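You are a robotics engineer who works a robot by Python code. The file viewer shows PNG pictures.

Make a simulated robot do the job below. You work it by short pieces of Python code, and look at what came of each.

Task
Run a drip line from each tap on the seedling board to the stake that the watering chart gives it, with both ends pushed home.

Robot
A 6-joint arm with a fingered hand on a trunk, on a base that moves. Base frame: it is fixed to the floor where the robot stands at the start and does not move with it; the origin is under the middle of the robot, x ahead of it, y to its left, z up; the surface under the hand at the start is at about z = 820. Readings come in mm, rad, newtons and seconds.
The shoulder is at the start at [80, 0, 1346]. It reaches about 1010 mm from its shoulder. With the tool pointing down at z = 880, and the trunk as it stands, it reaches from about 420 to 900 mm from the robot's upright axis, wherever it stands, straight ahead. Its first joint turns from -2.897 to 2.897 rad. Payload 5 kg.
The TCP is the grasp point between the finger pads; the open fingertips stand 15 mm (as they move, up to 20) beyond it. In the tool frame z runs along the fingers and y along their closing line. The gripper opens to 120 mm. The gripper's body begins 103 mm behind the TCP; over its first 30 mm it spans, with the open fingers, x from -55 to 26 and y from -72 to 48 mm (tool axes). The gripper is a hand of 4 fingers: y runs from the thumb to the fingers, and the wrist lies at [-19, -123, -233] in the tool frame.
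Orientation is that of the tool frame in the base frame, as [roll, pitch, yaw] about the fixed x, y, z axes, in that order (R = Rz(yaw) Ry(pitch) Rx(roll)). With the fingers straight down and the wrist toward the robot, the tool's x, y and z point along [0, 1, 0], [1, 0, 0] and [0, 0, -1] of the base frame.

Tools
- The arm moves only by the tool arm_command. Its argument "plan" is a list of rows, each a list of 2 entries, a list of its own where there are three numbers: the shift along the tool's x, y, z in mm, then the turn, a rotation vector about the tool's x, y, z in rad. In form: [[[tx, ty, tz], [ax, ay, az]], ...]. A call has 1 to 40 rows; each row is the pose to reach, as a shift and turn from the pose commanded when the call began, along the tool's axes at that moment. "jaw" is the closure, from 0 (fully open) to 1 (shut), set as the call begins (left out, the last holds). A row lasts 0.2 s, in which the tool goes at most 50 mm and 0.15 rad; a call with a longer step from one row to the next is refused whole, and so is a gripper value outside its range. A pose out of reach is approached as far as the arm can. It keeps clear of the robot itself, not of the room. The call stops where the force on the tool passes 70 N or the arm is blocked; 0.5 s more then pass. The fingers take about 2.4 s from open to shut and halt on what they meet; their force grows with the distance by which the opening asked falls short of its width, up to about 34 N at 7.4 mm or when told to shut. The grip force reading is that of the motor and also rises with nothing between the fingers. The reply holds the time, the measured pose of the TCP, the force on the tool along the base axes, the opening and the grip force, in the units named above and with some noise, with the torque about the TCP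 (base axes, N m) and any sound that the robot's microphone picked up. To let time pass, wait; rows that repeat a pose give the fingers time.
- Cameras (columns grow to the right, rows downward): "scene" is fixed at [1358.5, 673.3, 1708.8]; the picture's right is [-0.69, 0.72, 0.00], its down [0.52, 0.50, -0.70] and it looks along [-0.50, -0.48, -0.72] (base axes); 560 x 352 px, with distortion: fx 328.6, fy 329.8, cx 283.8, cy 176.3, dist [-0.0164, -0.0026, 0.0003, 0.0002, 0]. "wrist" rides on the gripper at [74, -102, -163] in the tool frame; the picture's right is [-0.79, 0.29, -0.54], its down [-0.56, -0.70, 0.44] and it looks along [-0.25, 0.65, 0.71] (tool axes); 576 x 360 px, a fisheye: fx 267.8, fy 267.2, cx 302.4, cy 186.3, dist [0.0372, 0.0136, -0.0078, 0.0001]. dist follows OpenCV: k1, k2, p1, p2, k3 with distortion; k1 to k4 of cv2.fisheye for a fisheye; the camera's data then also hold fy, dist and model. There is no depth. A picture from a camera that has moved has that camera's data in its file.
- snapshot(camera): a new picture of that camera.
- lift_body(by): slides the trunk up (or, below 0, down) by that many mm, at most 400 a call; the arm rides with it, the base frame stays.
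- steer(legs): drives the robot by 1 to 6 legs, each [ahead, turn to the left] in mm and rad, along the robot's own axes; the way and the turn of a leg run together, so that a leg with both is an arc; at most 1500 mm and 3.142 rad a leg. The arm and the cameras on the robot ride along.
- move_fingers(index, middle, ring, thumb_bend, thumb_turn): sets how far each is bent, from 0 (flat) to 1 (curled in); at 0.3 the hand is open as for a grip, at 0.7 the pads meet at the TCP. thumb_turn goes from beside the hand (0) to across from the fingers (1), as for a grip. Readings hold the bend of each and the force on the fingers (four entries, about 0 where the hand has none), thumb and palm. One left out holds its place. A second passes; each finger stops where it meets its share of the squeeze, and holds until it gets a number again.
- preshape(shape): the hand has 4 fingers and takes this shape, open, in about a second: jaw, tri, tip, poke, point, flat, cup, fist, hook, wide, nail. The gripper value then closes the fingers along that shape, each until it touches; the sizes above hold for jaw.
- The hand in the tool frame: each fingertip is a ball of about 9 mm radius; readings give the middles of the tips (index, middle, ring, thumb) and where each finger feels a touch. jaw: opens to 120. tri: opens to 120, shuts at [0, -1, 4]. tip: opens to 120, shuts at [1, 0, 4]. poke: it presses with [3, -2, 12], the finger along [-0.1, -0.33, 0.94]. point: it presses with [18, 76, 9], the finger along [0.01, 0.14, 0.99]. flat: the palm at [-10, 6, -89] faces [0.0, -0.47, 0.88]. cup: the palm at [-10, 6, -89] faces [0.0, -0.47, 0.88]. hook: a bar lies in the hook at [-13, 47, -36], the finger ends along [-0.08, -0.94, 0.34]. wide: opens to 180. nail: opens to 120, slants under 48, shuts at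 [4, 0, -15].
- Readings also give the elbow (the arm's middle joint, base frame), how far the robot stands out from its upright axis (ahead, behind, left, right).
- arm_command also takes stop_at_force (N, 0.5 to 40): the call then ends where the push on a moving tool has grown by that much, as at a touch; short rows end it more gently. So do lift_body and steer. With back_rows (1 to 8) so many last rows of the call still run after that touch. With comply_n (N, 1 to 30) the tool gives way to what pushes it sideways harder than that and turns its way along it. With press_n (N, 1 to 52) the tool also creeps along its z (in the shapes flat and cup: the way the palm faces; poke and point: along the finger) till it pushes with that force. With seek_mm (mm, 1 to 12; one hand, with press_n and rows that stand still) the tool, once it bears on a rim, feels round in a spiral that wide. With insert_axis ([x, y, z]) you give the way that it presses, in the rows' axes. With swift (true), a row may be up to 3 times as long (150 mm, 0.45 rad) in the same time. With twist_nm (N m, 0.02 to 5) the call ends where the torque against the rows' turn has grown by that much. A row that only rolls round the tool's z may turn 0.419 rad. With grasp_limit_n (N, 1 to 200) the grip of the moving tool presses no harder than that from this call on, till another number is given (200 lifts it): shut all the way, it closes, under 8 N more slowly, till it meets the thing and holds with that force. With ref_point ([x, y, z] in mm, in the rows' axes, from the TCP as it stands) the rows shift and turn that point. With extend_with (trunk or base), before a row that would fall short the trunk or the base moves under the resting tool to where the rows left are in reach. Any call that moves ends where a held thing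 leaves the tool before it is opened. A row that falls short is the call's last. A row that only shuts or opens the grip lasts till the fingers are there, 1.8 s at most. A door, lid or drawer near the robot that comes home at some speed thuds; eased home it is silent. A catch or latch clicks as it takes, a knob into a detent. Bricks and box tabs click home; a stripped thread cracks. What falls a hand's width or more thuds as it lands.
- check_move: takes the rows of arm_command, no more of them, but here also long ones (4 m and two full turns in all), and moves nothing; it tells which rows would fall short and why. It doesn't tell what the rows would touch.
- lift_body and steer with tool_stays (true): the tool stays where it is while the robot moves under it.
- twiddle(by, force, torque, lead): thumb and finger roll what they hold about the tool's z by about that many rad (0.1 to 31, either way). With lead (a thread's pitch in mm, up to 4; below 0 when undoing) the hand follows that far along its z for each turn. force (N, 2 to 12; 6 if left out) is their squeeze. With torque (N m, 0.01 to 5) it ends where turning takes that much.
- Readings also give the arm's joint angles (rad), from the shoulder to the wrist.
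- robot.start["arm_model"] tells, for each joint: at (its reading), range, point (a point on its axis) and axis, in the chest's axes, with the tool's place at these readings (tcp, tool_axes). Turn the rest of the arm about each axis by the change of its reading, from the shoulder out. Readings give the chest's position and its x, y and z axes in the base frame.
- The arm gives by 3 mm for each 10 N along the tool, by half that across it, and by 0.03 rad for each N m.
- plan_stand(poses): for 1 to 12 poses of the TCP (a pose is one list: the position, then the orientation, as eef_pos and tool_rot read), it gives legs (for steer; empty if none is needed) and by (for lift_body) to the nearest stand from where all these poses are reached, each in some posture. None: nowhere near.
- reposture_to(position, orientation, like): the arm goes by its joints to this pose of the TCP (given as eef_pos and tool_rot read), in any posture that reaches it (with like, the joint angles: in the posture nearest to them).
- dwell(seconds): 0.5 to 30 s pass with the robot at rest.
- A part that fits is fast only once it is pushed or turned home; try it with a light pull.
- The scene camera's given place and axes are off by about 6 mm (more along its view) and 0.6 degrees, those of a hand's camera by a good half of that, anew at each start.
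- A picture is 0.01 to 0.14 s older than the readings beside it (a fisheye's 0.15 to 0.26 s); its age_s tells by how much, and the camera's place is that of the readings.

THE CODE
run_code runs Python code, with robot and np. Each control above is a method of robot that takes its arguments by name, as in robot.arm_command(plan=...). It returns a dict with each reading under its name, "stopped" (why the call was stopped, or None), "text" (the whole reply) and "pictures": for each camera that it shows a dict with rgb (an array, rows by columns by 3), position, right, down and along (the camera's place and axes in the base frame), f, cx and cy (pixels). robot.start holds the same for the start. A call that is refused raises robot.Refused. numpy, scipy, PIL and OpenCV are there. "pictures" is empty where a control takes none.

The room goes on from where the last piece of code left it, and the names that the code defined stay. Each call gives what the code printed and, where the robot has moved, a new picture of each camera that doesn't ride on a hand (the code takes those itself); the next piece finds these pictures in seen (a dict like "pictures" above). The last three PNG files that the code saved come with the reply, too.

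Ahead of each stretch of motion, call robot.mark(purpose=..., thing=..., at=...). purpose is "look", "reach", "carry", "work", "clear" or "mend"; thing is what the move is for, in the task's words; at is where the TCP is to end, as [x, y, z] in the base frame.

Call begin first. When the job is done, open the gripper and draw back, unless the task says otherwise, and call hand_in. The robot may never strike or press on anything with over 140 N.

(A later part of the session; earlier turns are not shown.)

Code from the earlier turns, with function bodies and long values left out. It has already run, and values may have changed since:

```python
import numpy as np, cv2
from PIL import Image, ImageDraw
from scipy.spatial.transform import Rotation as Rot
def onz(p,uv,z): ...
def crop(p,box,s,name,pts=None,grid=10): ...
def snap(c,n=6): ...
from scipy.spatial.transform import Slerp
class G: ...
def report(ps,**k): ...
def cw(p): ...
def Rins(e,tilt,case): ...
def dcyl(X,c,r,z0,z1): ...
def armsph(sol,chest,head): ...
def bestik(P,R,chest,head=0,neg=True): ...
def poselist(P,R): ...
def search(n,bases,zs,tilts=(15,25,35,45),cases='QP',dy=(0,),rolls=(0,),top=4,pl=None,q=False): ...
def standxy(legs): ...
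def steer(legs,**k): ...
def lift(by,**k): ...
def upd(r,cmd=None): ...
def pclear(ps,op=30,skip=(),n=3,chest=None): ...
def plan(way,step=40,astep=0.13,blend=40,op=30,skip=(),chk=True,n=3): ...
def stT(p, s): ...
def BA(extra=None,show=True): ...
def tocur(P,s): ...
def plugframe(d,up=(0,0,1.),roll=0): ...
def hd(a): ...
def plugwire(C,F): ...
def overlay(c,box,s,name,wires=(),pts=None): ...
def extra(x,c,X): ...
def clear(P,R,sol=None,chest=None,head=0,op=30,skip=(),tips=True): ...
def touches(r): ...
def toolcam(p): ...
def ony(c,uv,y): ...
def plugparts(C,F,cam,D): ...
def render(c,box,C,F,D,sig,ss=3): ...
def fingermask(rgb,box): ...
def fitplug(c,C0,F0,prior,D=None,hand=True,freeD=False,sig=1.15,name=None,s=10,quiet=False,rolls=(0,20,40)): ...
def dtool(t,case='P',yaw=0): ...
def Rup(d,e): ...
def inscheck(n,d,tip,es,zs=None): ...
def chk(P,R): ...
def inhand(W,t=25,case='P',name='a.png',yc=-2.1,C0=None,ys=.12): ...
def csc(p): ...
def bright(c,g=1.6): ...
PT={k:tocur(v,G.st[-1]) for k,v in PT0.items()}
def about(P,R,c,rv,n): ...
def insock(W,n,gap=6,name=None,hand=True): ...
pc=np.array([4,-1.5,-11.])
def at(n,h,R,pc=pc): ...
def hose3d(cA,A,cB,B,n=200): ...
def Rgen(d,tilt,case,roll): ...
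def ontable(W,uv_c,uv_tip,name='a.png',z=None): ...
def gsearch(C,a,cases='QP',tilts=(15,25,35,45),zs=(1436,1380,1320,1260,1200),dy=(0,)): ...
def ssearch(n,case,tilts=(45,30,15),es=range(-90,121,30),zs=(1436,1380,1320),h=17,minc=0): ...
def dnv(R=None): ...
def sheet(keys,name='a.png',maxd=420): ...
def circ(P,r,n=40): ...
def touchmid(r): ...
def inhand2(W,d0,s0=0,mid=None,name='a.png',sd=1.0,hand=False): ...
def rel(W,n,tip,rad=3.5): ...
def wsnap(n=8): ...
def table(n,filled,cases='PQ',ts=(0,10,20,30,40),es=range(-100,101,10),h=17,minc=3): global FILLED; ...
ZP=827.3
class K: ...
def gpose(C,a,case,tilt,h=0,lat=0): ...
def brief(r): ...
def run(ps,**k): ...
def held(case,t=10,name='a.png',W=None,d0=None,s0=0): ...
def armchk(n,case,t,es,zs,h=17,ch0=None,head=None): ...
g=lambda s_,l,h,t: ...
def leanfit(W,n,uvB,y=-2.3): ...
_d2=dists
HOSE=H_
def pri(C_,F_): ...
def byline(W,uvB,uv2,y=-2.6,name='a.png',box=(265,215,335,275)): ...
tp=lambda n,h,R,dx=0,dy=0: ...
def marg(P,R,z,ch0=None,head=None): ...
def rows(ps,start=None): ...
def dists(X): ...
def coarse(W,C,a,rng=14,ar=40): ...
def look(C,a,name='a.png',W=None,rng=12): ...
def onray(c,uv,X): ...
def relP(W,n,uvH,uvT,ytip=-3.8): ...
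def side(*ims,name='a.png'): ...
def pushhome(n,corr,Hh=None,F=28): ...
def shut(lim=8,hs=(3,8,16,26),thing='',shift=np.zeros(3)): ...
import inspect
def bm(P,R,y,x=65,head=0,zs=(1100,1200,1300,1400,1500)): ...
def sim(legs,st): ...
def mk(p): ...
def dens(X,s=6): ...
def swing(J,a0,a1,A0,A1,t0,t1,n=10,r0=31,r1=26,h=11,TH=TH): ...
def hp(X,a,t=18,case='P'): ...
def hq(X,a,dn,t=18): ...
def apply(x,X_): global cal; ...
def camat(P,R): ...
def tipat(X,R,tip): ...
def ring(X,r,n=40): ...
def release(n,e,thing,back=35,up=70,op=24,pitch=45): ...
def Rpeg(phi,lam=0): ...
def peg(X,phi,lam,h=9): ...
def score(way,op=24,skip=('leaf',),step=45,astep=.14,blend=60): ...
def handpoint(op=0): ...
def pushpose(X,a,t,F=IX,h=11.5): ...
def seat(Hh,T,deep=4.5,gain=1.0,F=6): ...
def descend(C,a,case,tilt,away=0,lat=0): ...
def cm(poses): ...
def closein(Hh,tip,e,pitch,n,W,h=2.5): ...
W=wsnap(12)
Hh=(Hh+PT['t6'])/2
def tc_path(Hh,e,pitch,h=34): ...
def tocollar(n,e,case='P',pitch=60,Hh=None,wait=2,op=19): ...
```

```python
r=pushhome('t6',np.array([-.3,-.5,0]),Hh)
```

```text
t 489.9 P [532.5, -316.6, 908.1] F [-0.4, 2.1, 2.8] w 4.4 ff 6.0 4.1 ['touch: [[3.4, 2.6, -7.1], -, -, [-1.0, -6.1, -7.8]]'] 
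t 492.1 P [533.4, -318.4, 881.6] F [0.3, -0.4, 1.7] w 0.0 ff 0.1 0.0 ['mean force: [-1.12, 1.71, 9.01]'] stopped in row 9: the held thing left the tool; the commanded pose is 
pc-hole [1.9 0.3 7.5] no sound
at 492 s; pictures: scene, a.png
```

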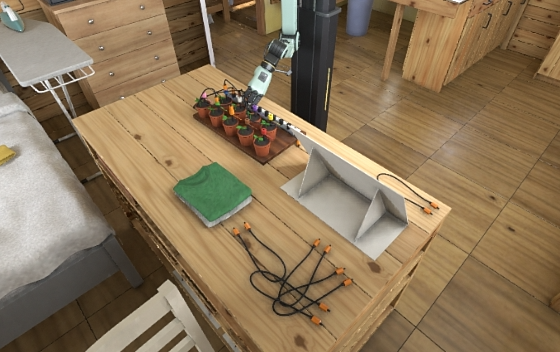

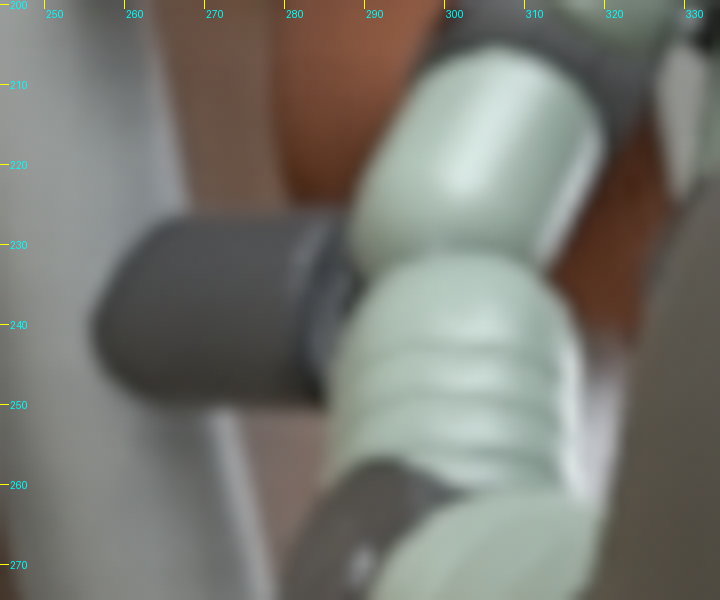

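```python
print(G.r['text'][-500:])
W=wsnap(10);S=snap('scene',16)
Image.fromarray(np.clip(bright(W,1.2)['rgb'],0,255).astype(np.uint8)).resize((1152,720),Image.LANCZOS).save('w.png');crop(bright(S,1.4),(200,70,320,170),9,'s.png')
```

```text
angles: [-0.593, -0.246, 0.0, 2.229, -0.461, -1.281, -0.213]
elbow: [95.2, -475.7, 990.0]
joints allow a turn about the tool's z of: [1.571, -1.222]
trunk travel left (down, up): [-672.0, 168.0]
robot x, y, heading: [68.4, -442.7, -0.016]
stands out: [504.0, 296.0, 338.0, 338.0]
chest position: [67.8, -439.7, 1391.8]
chest axes: [[0.9999, -0.0147, -0.0003], [0.0147, 0.9999, -0.0005], [0.0003, 0.0005, 1.0]]
stopped in row 9: the held thing left the tool; the commanded pose is now the measured one
at 497 s; pictures: w.png, s.png
```

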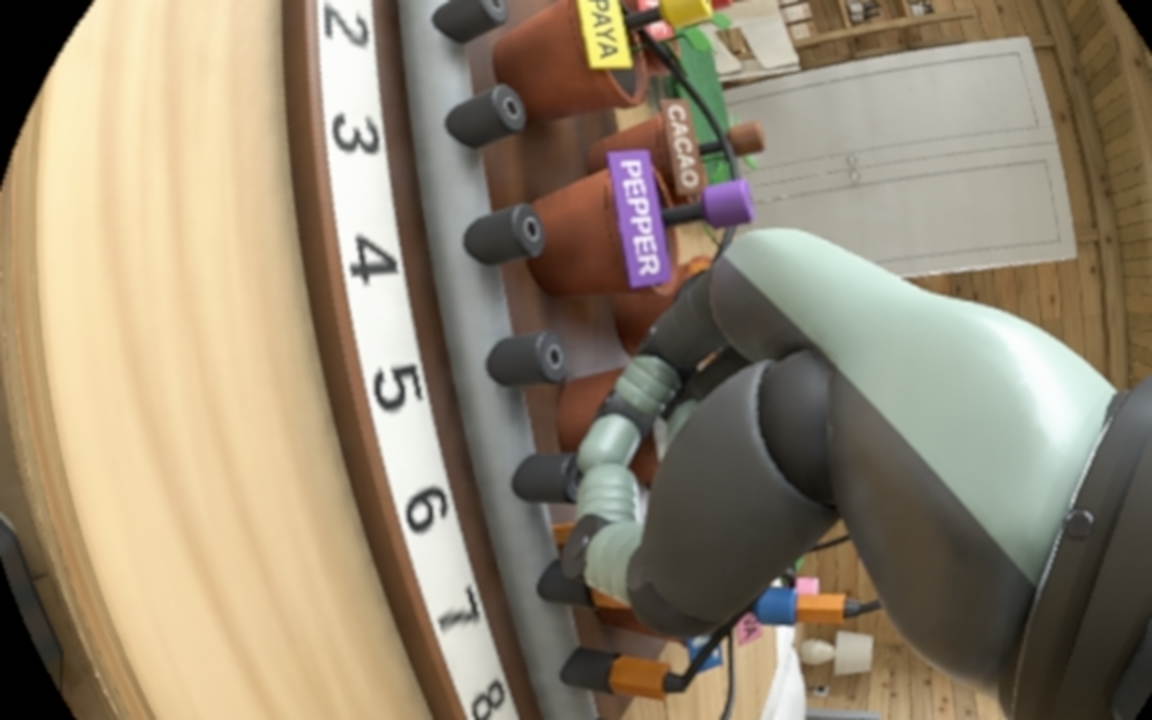

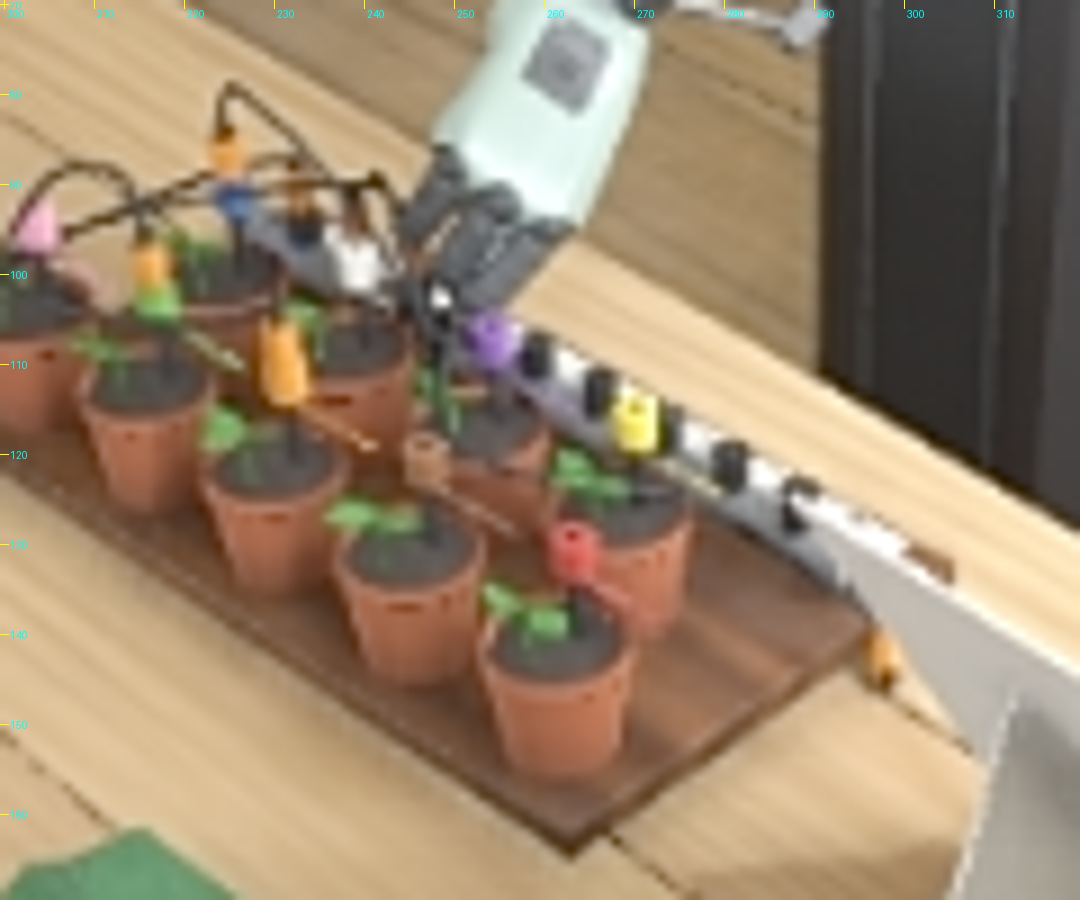

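```python
R=G.cR;P=G.cP.copy();b=-hd(-57)
ps=[(P+b*u+[0,0,z],R) for u,z in((2,8),(10,22),(20,40),(25,55))];print(cm(ps))
robot.mark(purpose='mend',thing="drip line's plug (slipped off tap 6)",at=ps[-1][0].round().tolist())
r=run(ps,jaw=1-26/120)
W=wsnap(10);S=snap('scene',16)
crop(bright(W,1.4),(160,130,360,330),6,'w.png');crop(bright(S,1.6),(225,80,285,130),17,'s.png')
```

```text
ok
t 500.0 P [519.3, -297.4, 936.2] F [-0.6, 0.3, 0.3] w 26.2 ff 0.0 0.0 []
at 500 s; pictures: scene, w.png, s.png
```

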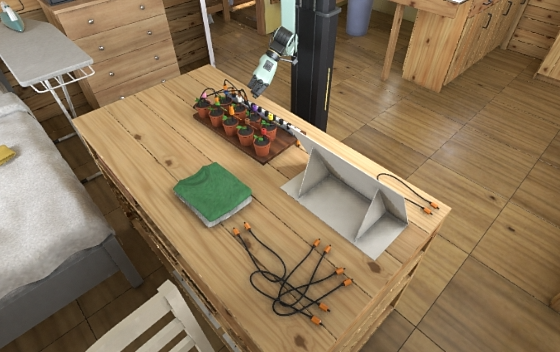

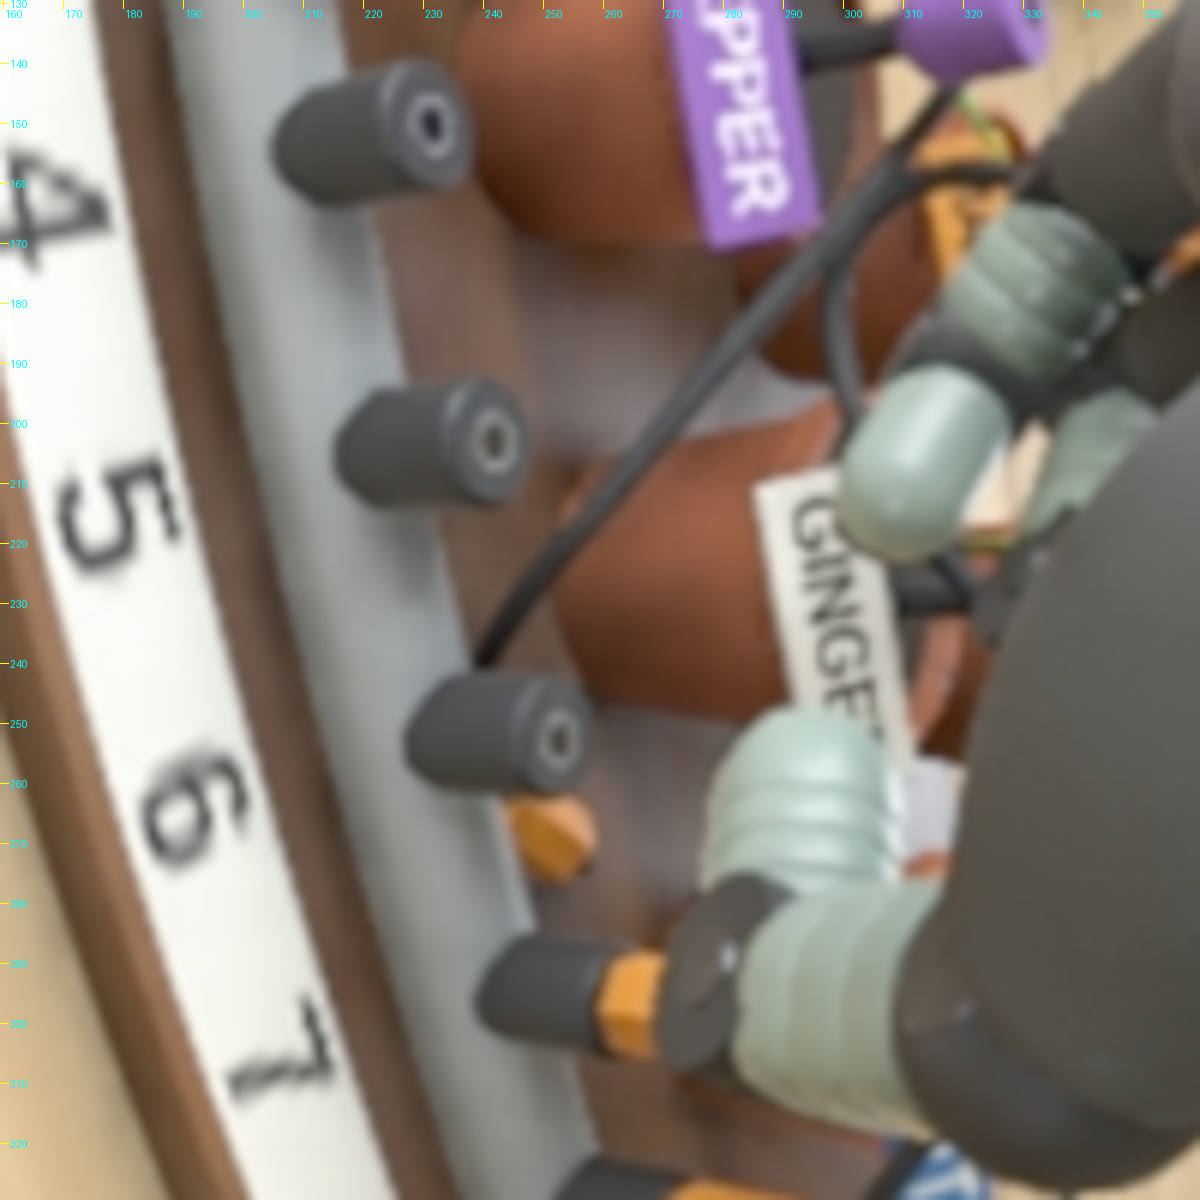

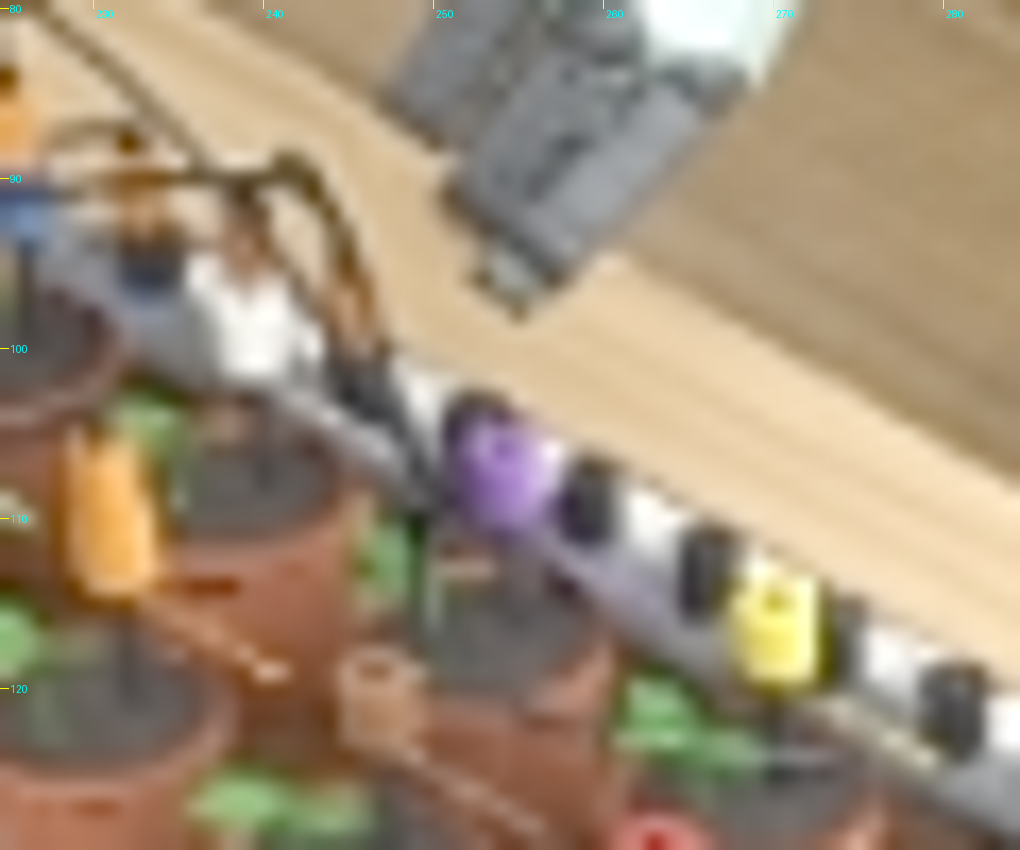

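```python
W=wsnap(16);S=snap('scene',30);Wb=W
crop(bright(W,1.5),(220,0,380,170),6,'w.png');crop(bright(S,1.9),(240,100,305,150),17,'s.png')
Image.fromarray(np.clip(bright(W,1.2)['rgb'],0,255).astype(np.uint8)).resize((1152,720),Image.LANCZOS).save('a.png')
```

```text
at 500 s; pictures: w.png, s.png, a.png
```

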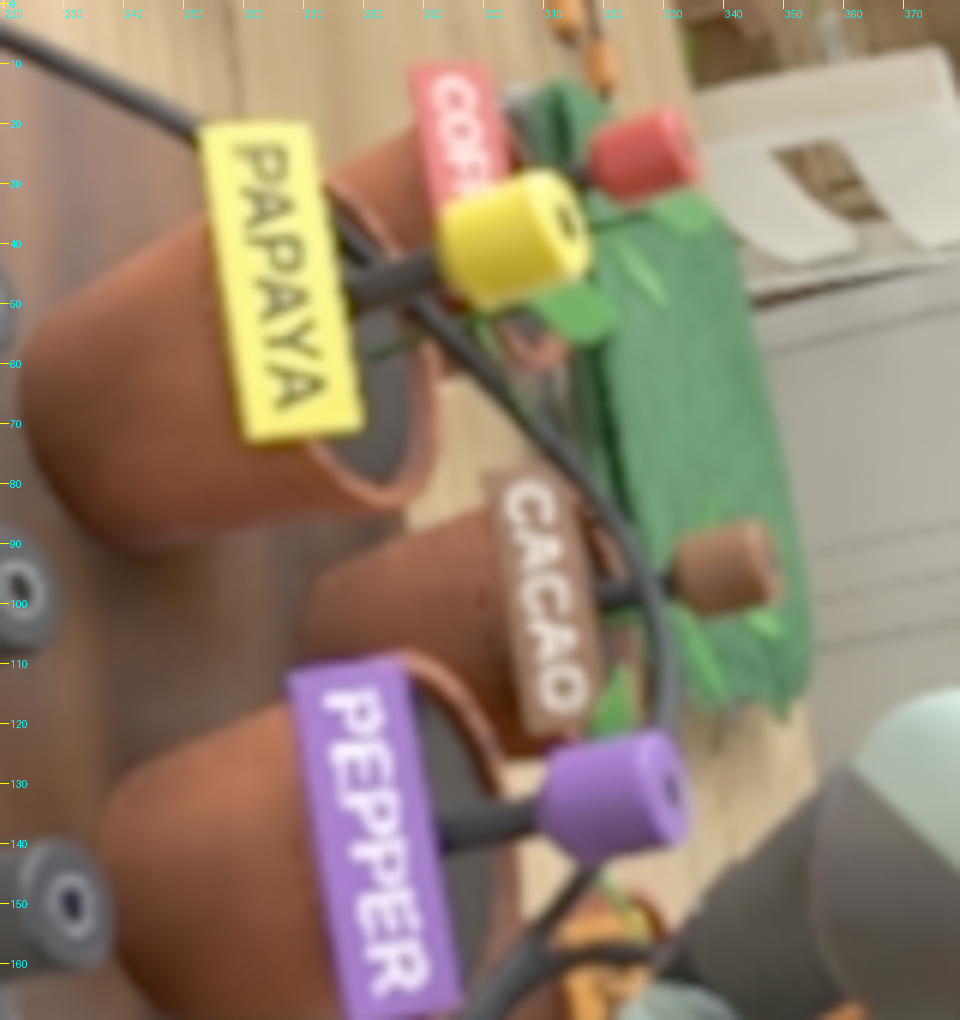

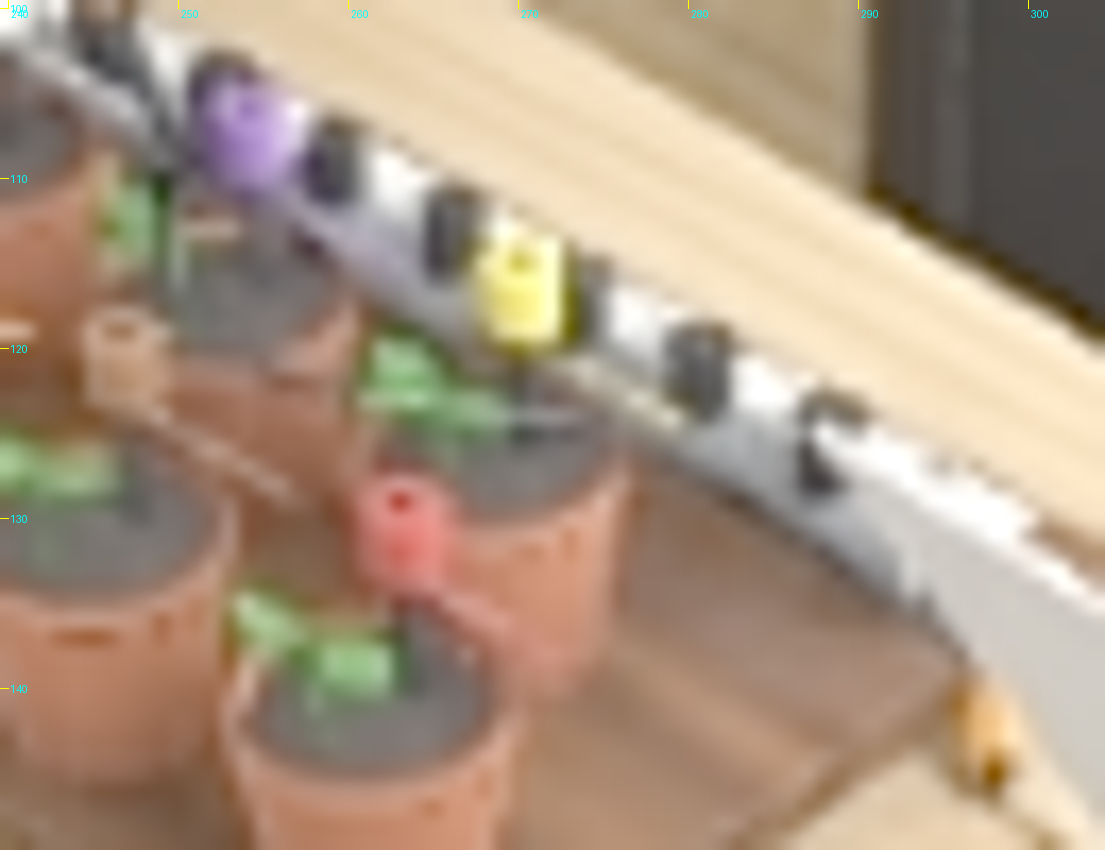

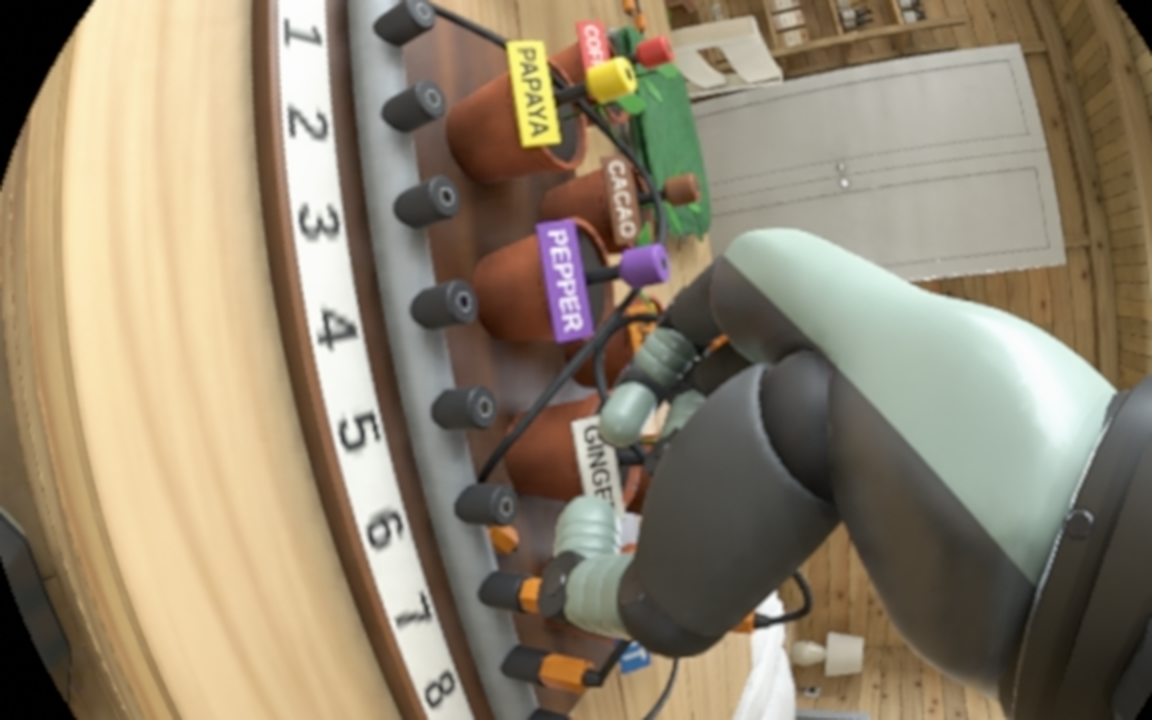

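```python
hose3d(cw(W),[(221,5),(250,20),(276,37),(290,53),(305,67),(317,80),(326,95),(330,108),(329,120),(318,145),(300,168),(280,190),(260,213),(241,238)],csc(S),[(297,139),(292,134.5),(285,130),(278,126),(272,124.2),(265,123.5),(259,122.5),(255,121.3),(251,118.5),(249.5,114),(249,110),(249,107)])
print(onz(csc(S),(297.5,142.3),ZP),onz(csc(S),(298,145.5),ZP),onz(cw(W),(252,269),848))
```

```text
[221.   5.] [(np.float64(1.7), [558.0, -63.0, 871.0])]
[250.  20.] [(np.float64(2.7), [577.0, -86.0, 892.0])]
[276.  37.] [(np.float64(3.8), [598.0, -106.0, 907.0])]
[290.  53.] [(np.float64(4.7), [615.0, -123.0, 912.0])]
[305.  67.] [(np.float64(5.6), [633.0, -137.0, 918.0])]
[317.  80.] [(np.float64(6.7), [647.0, -152.0, 924.0])]
[326.  95.] [(np.float64(7.8), [652.0, -172.0, 930.0])]
[330. 108.] [(np.float64(8.6), [646.0, -189.0, 934.0])]
[329. 120.] [(np.float64(9.1), [637.0, -203.0, 933.0])]
[318. 145.] [(np.float64(9.7), [617.0, -228.0, 924.0])]
[300. 168.] [(np.float64(9.7), [600.0, -248.0, 906.0])]
[280. 190.] [(np.float64(9.6), [585.0, -267.0, 887.0])]
[260. 213.] [(np.float64(9.5), [570.0, -286.0, 868.0])]
[241. 238.] [(np.float64(9.5), [553.0, -307.0, 849.0])]
[540.33 -20.34 827.3 ] [554.35  -4.95 827.3 ] [ 559.3  -346.27  848.  ]
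at 500 s; pictures: none, as the robot has not moved
```

```python
HB=dens(np.array([[598,-106,907],[615,-123,912],[633,-137,918],[647,-152,924],[652,-172,930],[646,-189,934],[637,-203,933],[617,-228,924],[600,-248,906]],float),4)
HOSE['C']=dens(np.array([[595,-410,978],[594,-400,995],[592,-378,994],[590,-346,972],[590,-305,935],[595,-275,912],[603,-252,915],[608,-246,935],[598,-262,960],[578,-293,975],[560,-320,968],[540,-358,946],[525,-400,912]],float))
MID=np.array([3.8,-.3,-15.8]);res=[]
for i in range(4,len(HB)-5):
    d=HB[i+1]-HB[i-1];hh_=np.degrees(np.arctan2(d[1],d[0]))
    for sense in(0,180):
      for de in(-25,0,25):
        e=(hh_+sense+de+180)%360-180
        if not -125<e<70: continue
        for p in(45,55,65,78,90):
            R=Rins(e,p,'P');P=HB[i]-[0,0,10]-R@MID
            cl=clear(P,R,op=18,skip=('leaf',))[0]
            if cl[0]>3: res.append((cl[0],cl[1],HB[i].round().tolist(),round(e),de,p))
res.sort(reverse=True)
for x in res[:25]:
    R=Rins(x[3],x[5],'P');print(x,marg(np.array(x[2])-[0,0,10]-R@MID,R,G.chest[2]))
```

```text
(15.3, 'labels', [629.0, -213.0, 929.0], 26, -25, 65) 0.27
(14.4, 'orange', [631.0, -210.0, 930.0], 26, -25, 65) 0.27
(13.7, 'purple', [626.0, -216.0, 928.0], 26, -25, 65) 0.27
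(13.2, 'orange', [633.0, -207.0, 931.0], 26, -25, 65) 0.28
(13.2, 'labels', [636.0, -204.0, 932.0], 28, -25, 55) 0.39
(12.8, 'orange', [626.0, -216.0, 928.0], 26, -25, 78) 0.13
(12.7, 'orange', [638.0, -201.0, 933.0], -124, 0, 65) 0.03
(11.9, 'yellow', [638.0, -201.0, 933.0], -124, 0, 55) -0.01
(11.9, 'orange', [638.0, -201.0, 933.0], -124, 0, 90) 0.23
(11.8, 'orange', [638.0, -201.0, 933.0], -124, 0, 78) 0.11
(11.6, 'h_C', [633.0, -207.0, 931.0], 26, -25, 55) 0.41
(10.9, 'orange', [636.0, -204.0, 932.0], 28, -25, 65) 0.26
(10.6, 'orange', [629.0, -213.0, 929.0], 26, -25, 78) 0.13
(10.5, 'labels', [640.0, -198.0, 933.0], -123, 0, 55) 0.0
(10.2, 'labels', [640.0, -198.0, 933.0], -123, 0, 65) 0.04
(10.0, 'purple', [624.0, -219.0, 927.0], 26, -25, 65) 0.26
(9.9, 'orange', [638.0, -201.0, 933.0], 56, 0, 78) -0.07
(9.7, 'purple', [624.0, -219.0, 927.0], 26, -25, 78) 0.12
(9.7, 'labels', [640.0, -198.0, 933.0], -123, 0, 78) 0.13
(9.4, 'labels', [640.0, -198.0, 933.0], -123, 0, 90) 0.24
(9.4, 'h_C', [631.0, -210.0, 930.0], 26, -25, 55) 0.4
(9.0, 'h_C', [640.0, -198.0, 933.0], 32, -25, 45) 0.48
(8.8, 'orange', [631.0, -210.0, 930.0], 26, -25, 78) 0.13
(8.5, 'labels', [640.0, -198.0, 933.0], 57, 0, 78) -0.07
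(8.3, 'labels', [642.0, -194.0, 934.0], -123, 0, 55) 0.0
at 500 s; pictures: none, as the robot has not moved
```

```python
Xh=np.array([632,-209,931.]);Rc=Rins(26,62,'P');Pc=Xh-[0,0,10]-Rc@MID
way=[(np.array([560,-255,1000.]),Rins(-35,55,'P')),(Pc+[-8,-3,85],Rins(15,58,'P')),(Pc+[0,0,45],Rc)]
ps=plan(way,step=35,astep=.14,blend=35,op=26,skip=('leaf',),n=4)
robot.mark(purpose='mend',thing="drip line (lift it out by its hose)",at=Pc.round().tolist())
r=run(ps)
W=wsnap(12);crop(bright(W,1.3),(170,130,370,330),6,'w.png')
overlay(cw(bright(W,1.3)),(170,130,370,330),5,'a.png',[HB,HOSE['C']])
```

```text
rows 12 margin 0.17 maxdq 0.16 elbow zmin 983 qend [-0.2   0.32  0.    1.82  0.77 -1.78 -1.7 ]
  clear [(16.1, 'orange', 'hand', 11), (23.6, 'h_D', 'hand', 11), (25.8, 'h_C', 'hand', 0), (30.3, 'purple', 'hand', 11)]
t 502.8 P [640.8, -202.3, 954.9] F [-0.2, 0.6, -0.6] w 26.2 ff 0.1 0.1 []
at 503 s; pictures: scene, w.png, a.png
```

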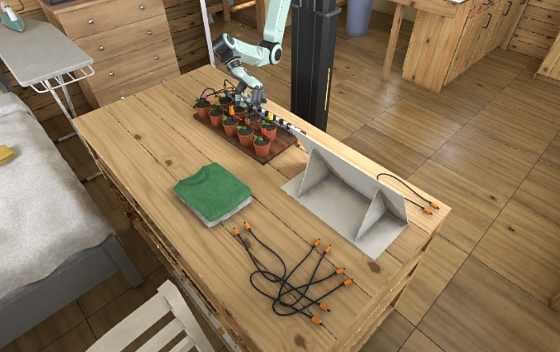

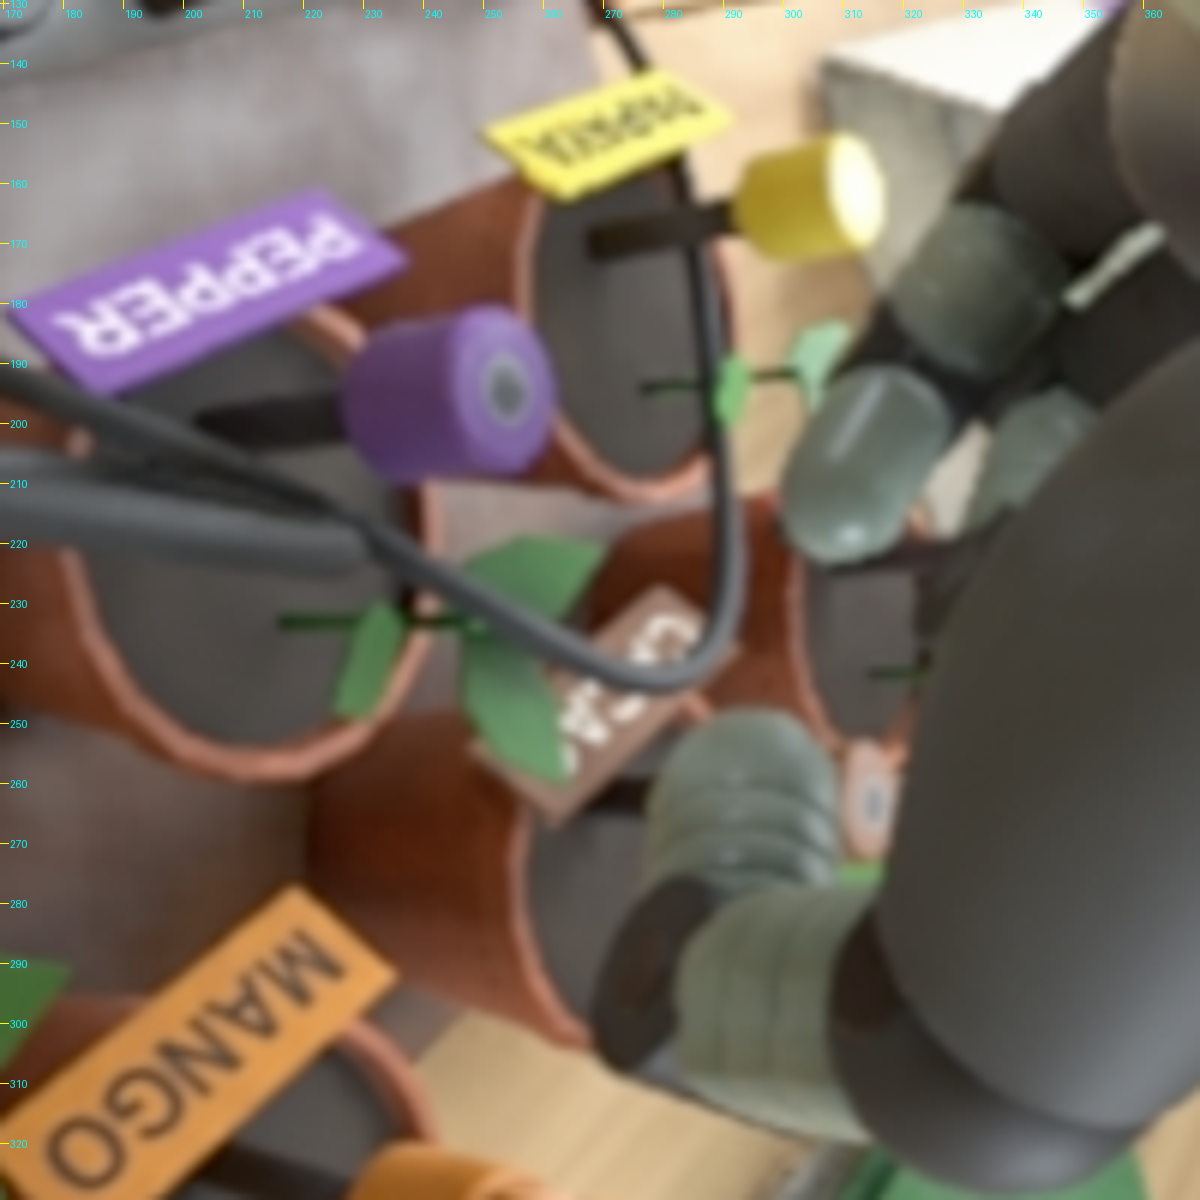

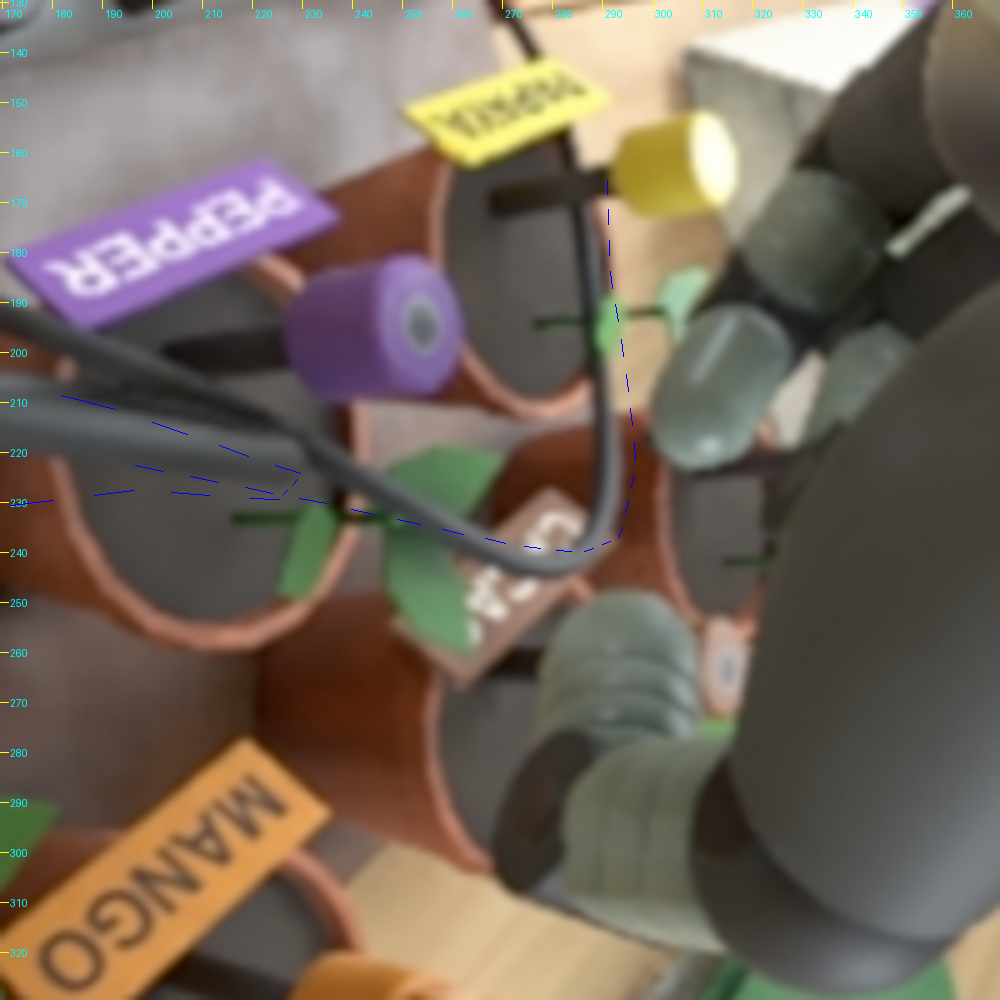

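```python
hose3d(cw(Wb),[(290,53),(305,67),(317,80),(326,95),(330,108),(329,120),(318,145),(300,168),(280,190)],cw(W),[(283,158),(286,175),(289,195),(291,215),(291,230),(287,239),(280,243),(270,241),(255,233),(240,223),(225,215),(200,204),(172,193)])
for n,u in(('purple',(254,195)),('brown',(314.5,263.5))): print(n,(onray(cw(W),u,PT[n])-PT[n]).round(1))
```

```text
[290.  53.] []
[305.  67.] []
[317.  80.] []
[326.  95.] []
[330. 108.] [(np.float64(5.1), [646.0, -189.0, 934.0])]
[329. 120.] [(np.float64(6.6), [640.0, -202.0, 932.0])]
[318. 145.] [(np.float64(9.3), [609.0, -228.0, 927.0])]
[300. 168.] [(np.float64(11.3), [586.0, -247.0, 914.0])]
[280. 190.] []
purple [1.5 0.3 0.8]
brown [ 0.8 -0.6 -0.2]
at 503 s; pictures: none, as the robot has not moved
```

```python
Xh=np.array([631,-210,931.]);Pc=Xh-[0,0,12]-Rc@MID
ps=[(Pc+[0,0,z],Rc) for z in(32,20,10,4,0)];report(ps);pclear(ps,26,('leaf',),4)
r=run(ps,stop_at_force=4)
W=wsnap(8);crop(bright(W,1.3),(230,170,350,290),8,'w.png')
```

```text
rows 5 margin 0.25 maxdq 0.03 elbow zmin 1011 qend [-0.2   0.28  0.    1.74  0.76 -1.69 -1.79]
  clear [(12.7, 'labels', 'hand', 4), (13.1, 'orange', 'hand', 2), (15.1, 'h_C', 'hand', 4), (16.8, 'pots', 'hand', 4)]
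t 504.8 P [640.0, -204.4, 924.4] F [-0.6, -0.1, 0.4] w 26.4 ff 0.1 0.7 ['touch: [-, -, -, [6.5, -16.2, -6.8]]'] stopped in row 3: the force on the tool changed by as much as was aske
at 505 s; pictures: scene, w.png
```

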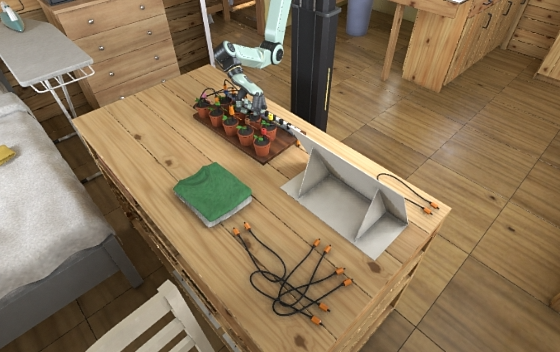

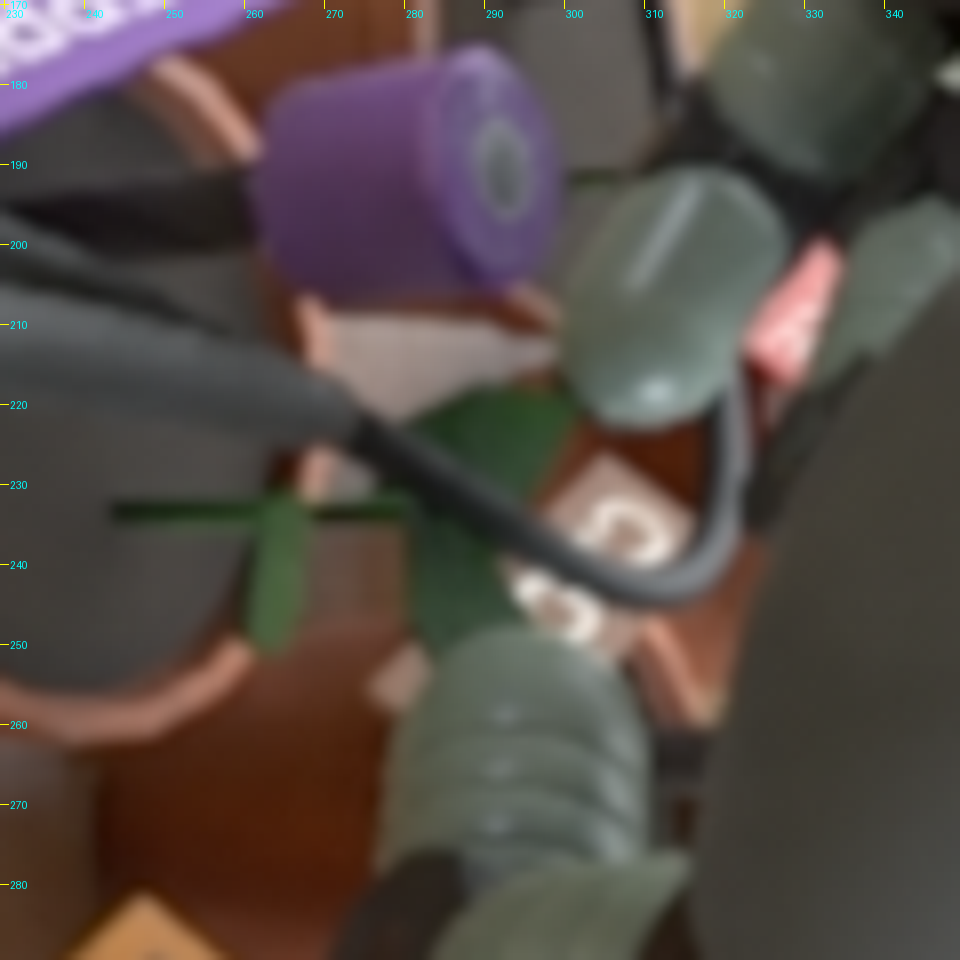

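```python
r=run([(G.cP,G.cR)]*3,jaw=1,grasp_limit_n=10)
W=wsnap(8);crop(bright(W,1.4),(250,190,350,280),9,'w.png');print(r['fingertips'],r['touch'])
```

```text
t 506.2 P [637.3, -201.2, 925.1] F [-2.7, 2.2, 2.5] w 20.5 ff 3.0 0.0 ['mean force: [-1.02, 0.68, 1.48]', 'touch: [[4.7, 13.4, -9.6], -, -, -]'] stopped in row 3: the held thing left the tool; the commanded pose is 
[[3.2, 18.9, -14.9], [-10.9, -3.8, -62.0], [-32.8, -7.3, -71.9], [2.5, -18.0, -16.8]] [[4.7, 13.4, -9.6], None, None, None]
at 506 s; pictures: scene, w.png
```

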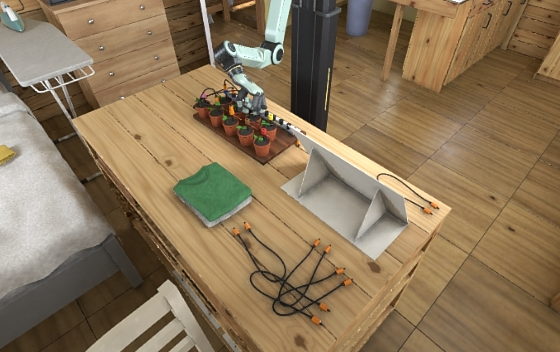

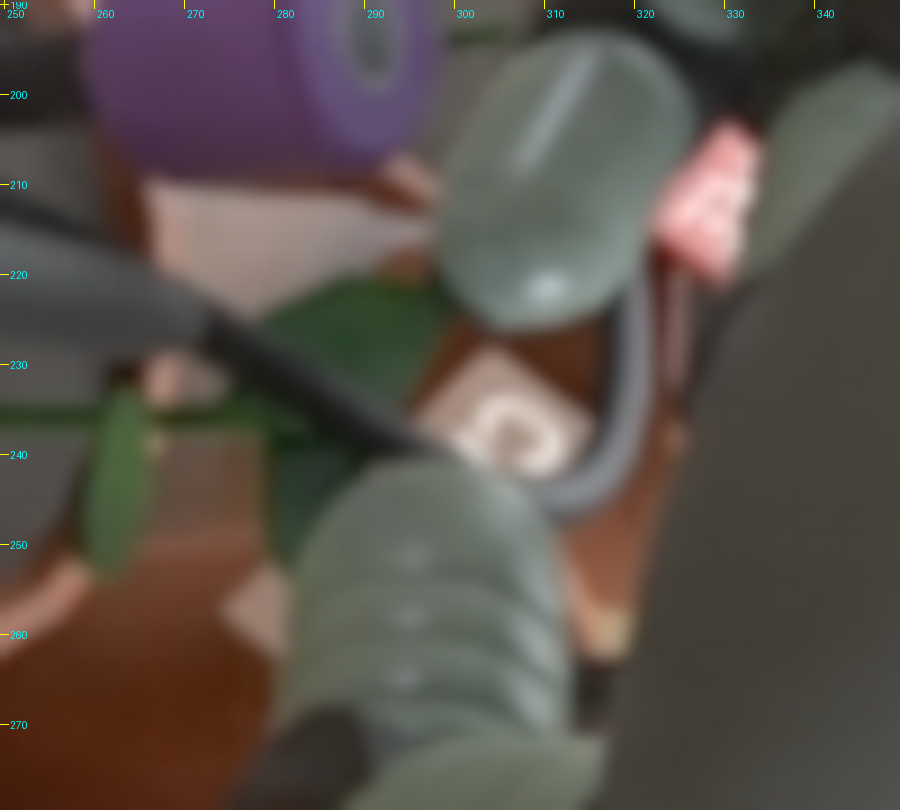

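```python
print('index touch',(G.P+G.R@np.array([4.7,13.4,-9.6])).round(),'thumb touch',(np.array([640,-204.4,924.4])+G.R@np.array([6.5,-16.2,-6.8])).round())
c=cw(W)
for nm,u in(('stem top',(281,236)),('+y tip',(301,222)),('+x',(288,255))): print(nm,[onz(c,u,z).round().tolist() for z in(920,928,935)])
cb=cw(Wb)
for nm,u in(('yellow leaf',(322,53)),('yellow leaf2',(305,47)),('purple',(325,112))): print(nm,[onz(cb,u,z).round().tolist() for z in(920,928,935)])
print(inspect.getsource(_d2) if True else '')
```

```text
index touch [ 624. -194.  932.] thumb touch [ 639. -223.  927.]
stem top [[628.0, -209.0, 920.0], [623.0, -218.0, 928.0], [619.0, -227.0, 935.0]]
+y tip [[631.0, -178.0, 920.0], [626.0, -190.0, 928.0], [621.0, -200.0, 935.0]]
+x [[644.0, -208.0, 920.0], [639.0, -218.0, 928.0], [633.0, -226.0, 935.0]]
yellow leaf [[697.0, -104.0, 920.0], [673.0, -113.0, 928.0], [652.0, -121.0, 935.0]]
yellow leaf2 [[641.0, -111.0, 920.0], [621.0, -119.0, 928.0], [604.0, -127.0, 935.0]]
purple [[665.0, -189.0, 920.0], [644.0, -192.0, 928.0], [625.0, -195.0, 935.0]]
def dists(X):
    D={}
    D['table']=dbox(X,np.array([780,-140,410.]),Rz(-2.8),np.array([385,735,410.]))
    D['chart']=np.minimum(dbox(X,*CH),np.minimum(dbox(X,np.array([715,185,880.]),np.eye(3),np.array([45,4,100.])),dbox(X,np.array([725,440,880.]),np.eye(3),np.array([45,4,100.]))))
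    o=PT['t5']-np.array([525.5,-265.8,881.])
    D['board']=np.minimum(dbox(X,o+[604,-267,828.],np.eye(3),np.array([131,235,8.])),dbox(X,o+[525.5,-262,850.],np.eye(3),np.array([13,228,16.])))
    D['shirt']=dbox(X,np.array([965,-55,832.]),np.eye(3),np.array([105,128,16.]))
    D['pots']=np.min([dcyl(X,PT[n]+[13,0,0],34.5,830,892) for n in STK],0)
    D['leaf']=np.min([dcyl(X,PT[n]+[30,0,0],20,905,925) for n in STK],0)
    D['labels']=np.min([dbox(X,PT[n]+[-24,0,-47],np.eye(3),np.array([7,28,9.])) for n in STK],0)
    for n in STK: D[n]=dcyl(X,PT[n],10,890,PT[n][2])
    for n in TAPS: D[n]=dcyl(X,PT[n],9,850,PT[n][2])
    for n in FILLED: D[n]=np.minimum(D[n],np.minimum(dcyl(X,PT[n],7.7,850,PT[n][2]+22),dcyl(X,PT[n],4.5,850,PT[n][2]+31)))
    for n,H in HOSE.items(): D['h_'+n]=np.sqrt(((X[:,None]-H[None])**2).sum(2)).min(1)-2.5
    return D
at 506 s; pictures: none, as the robot has not moved
```

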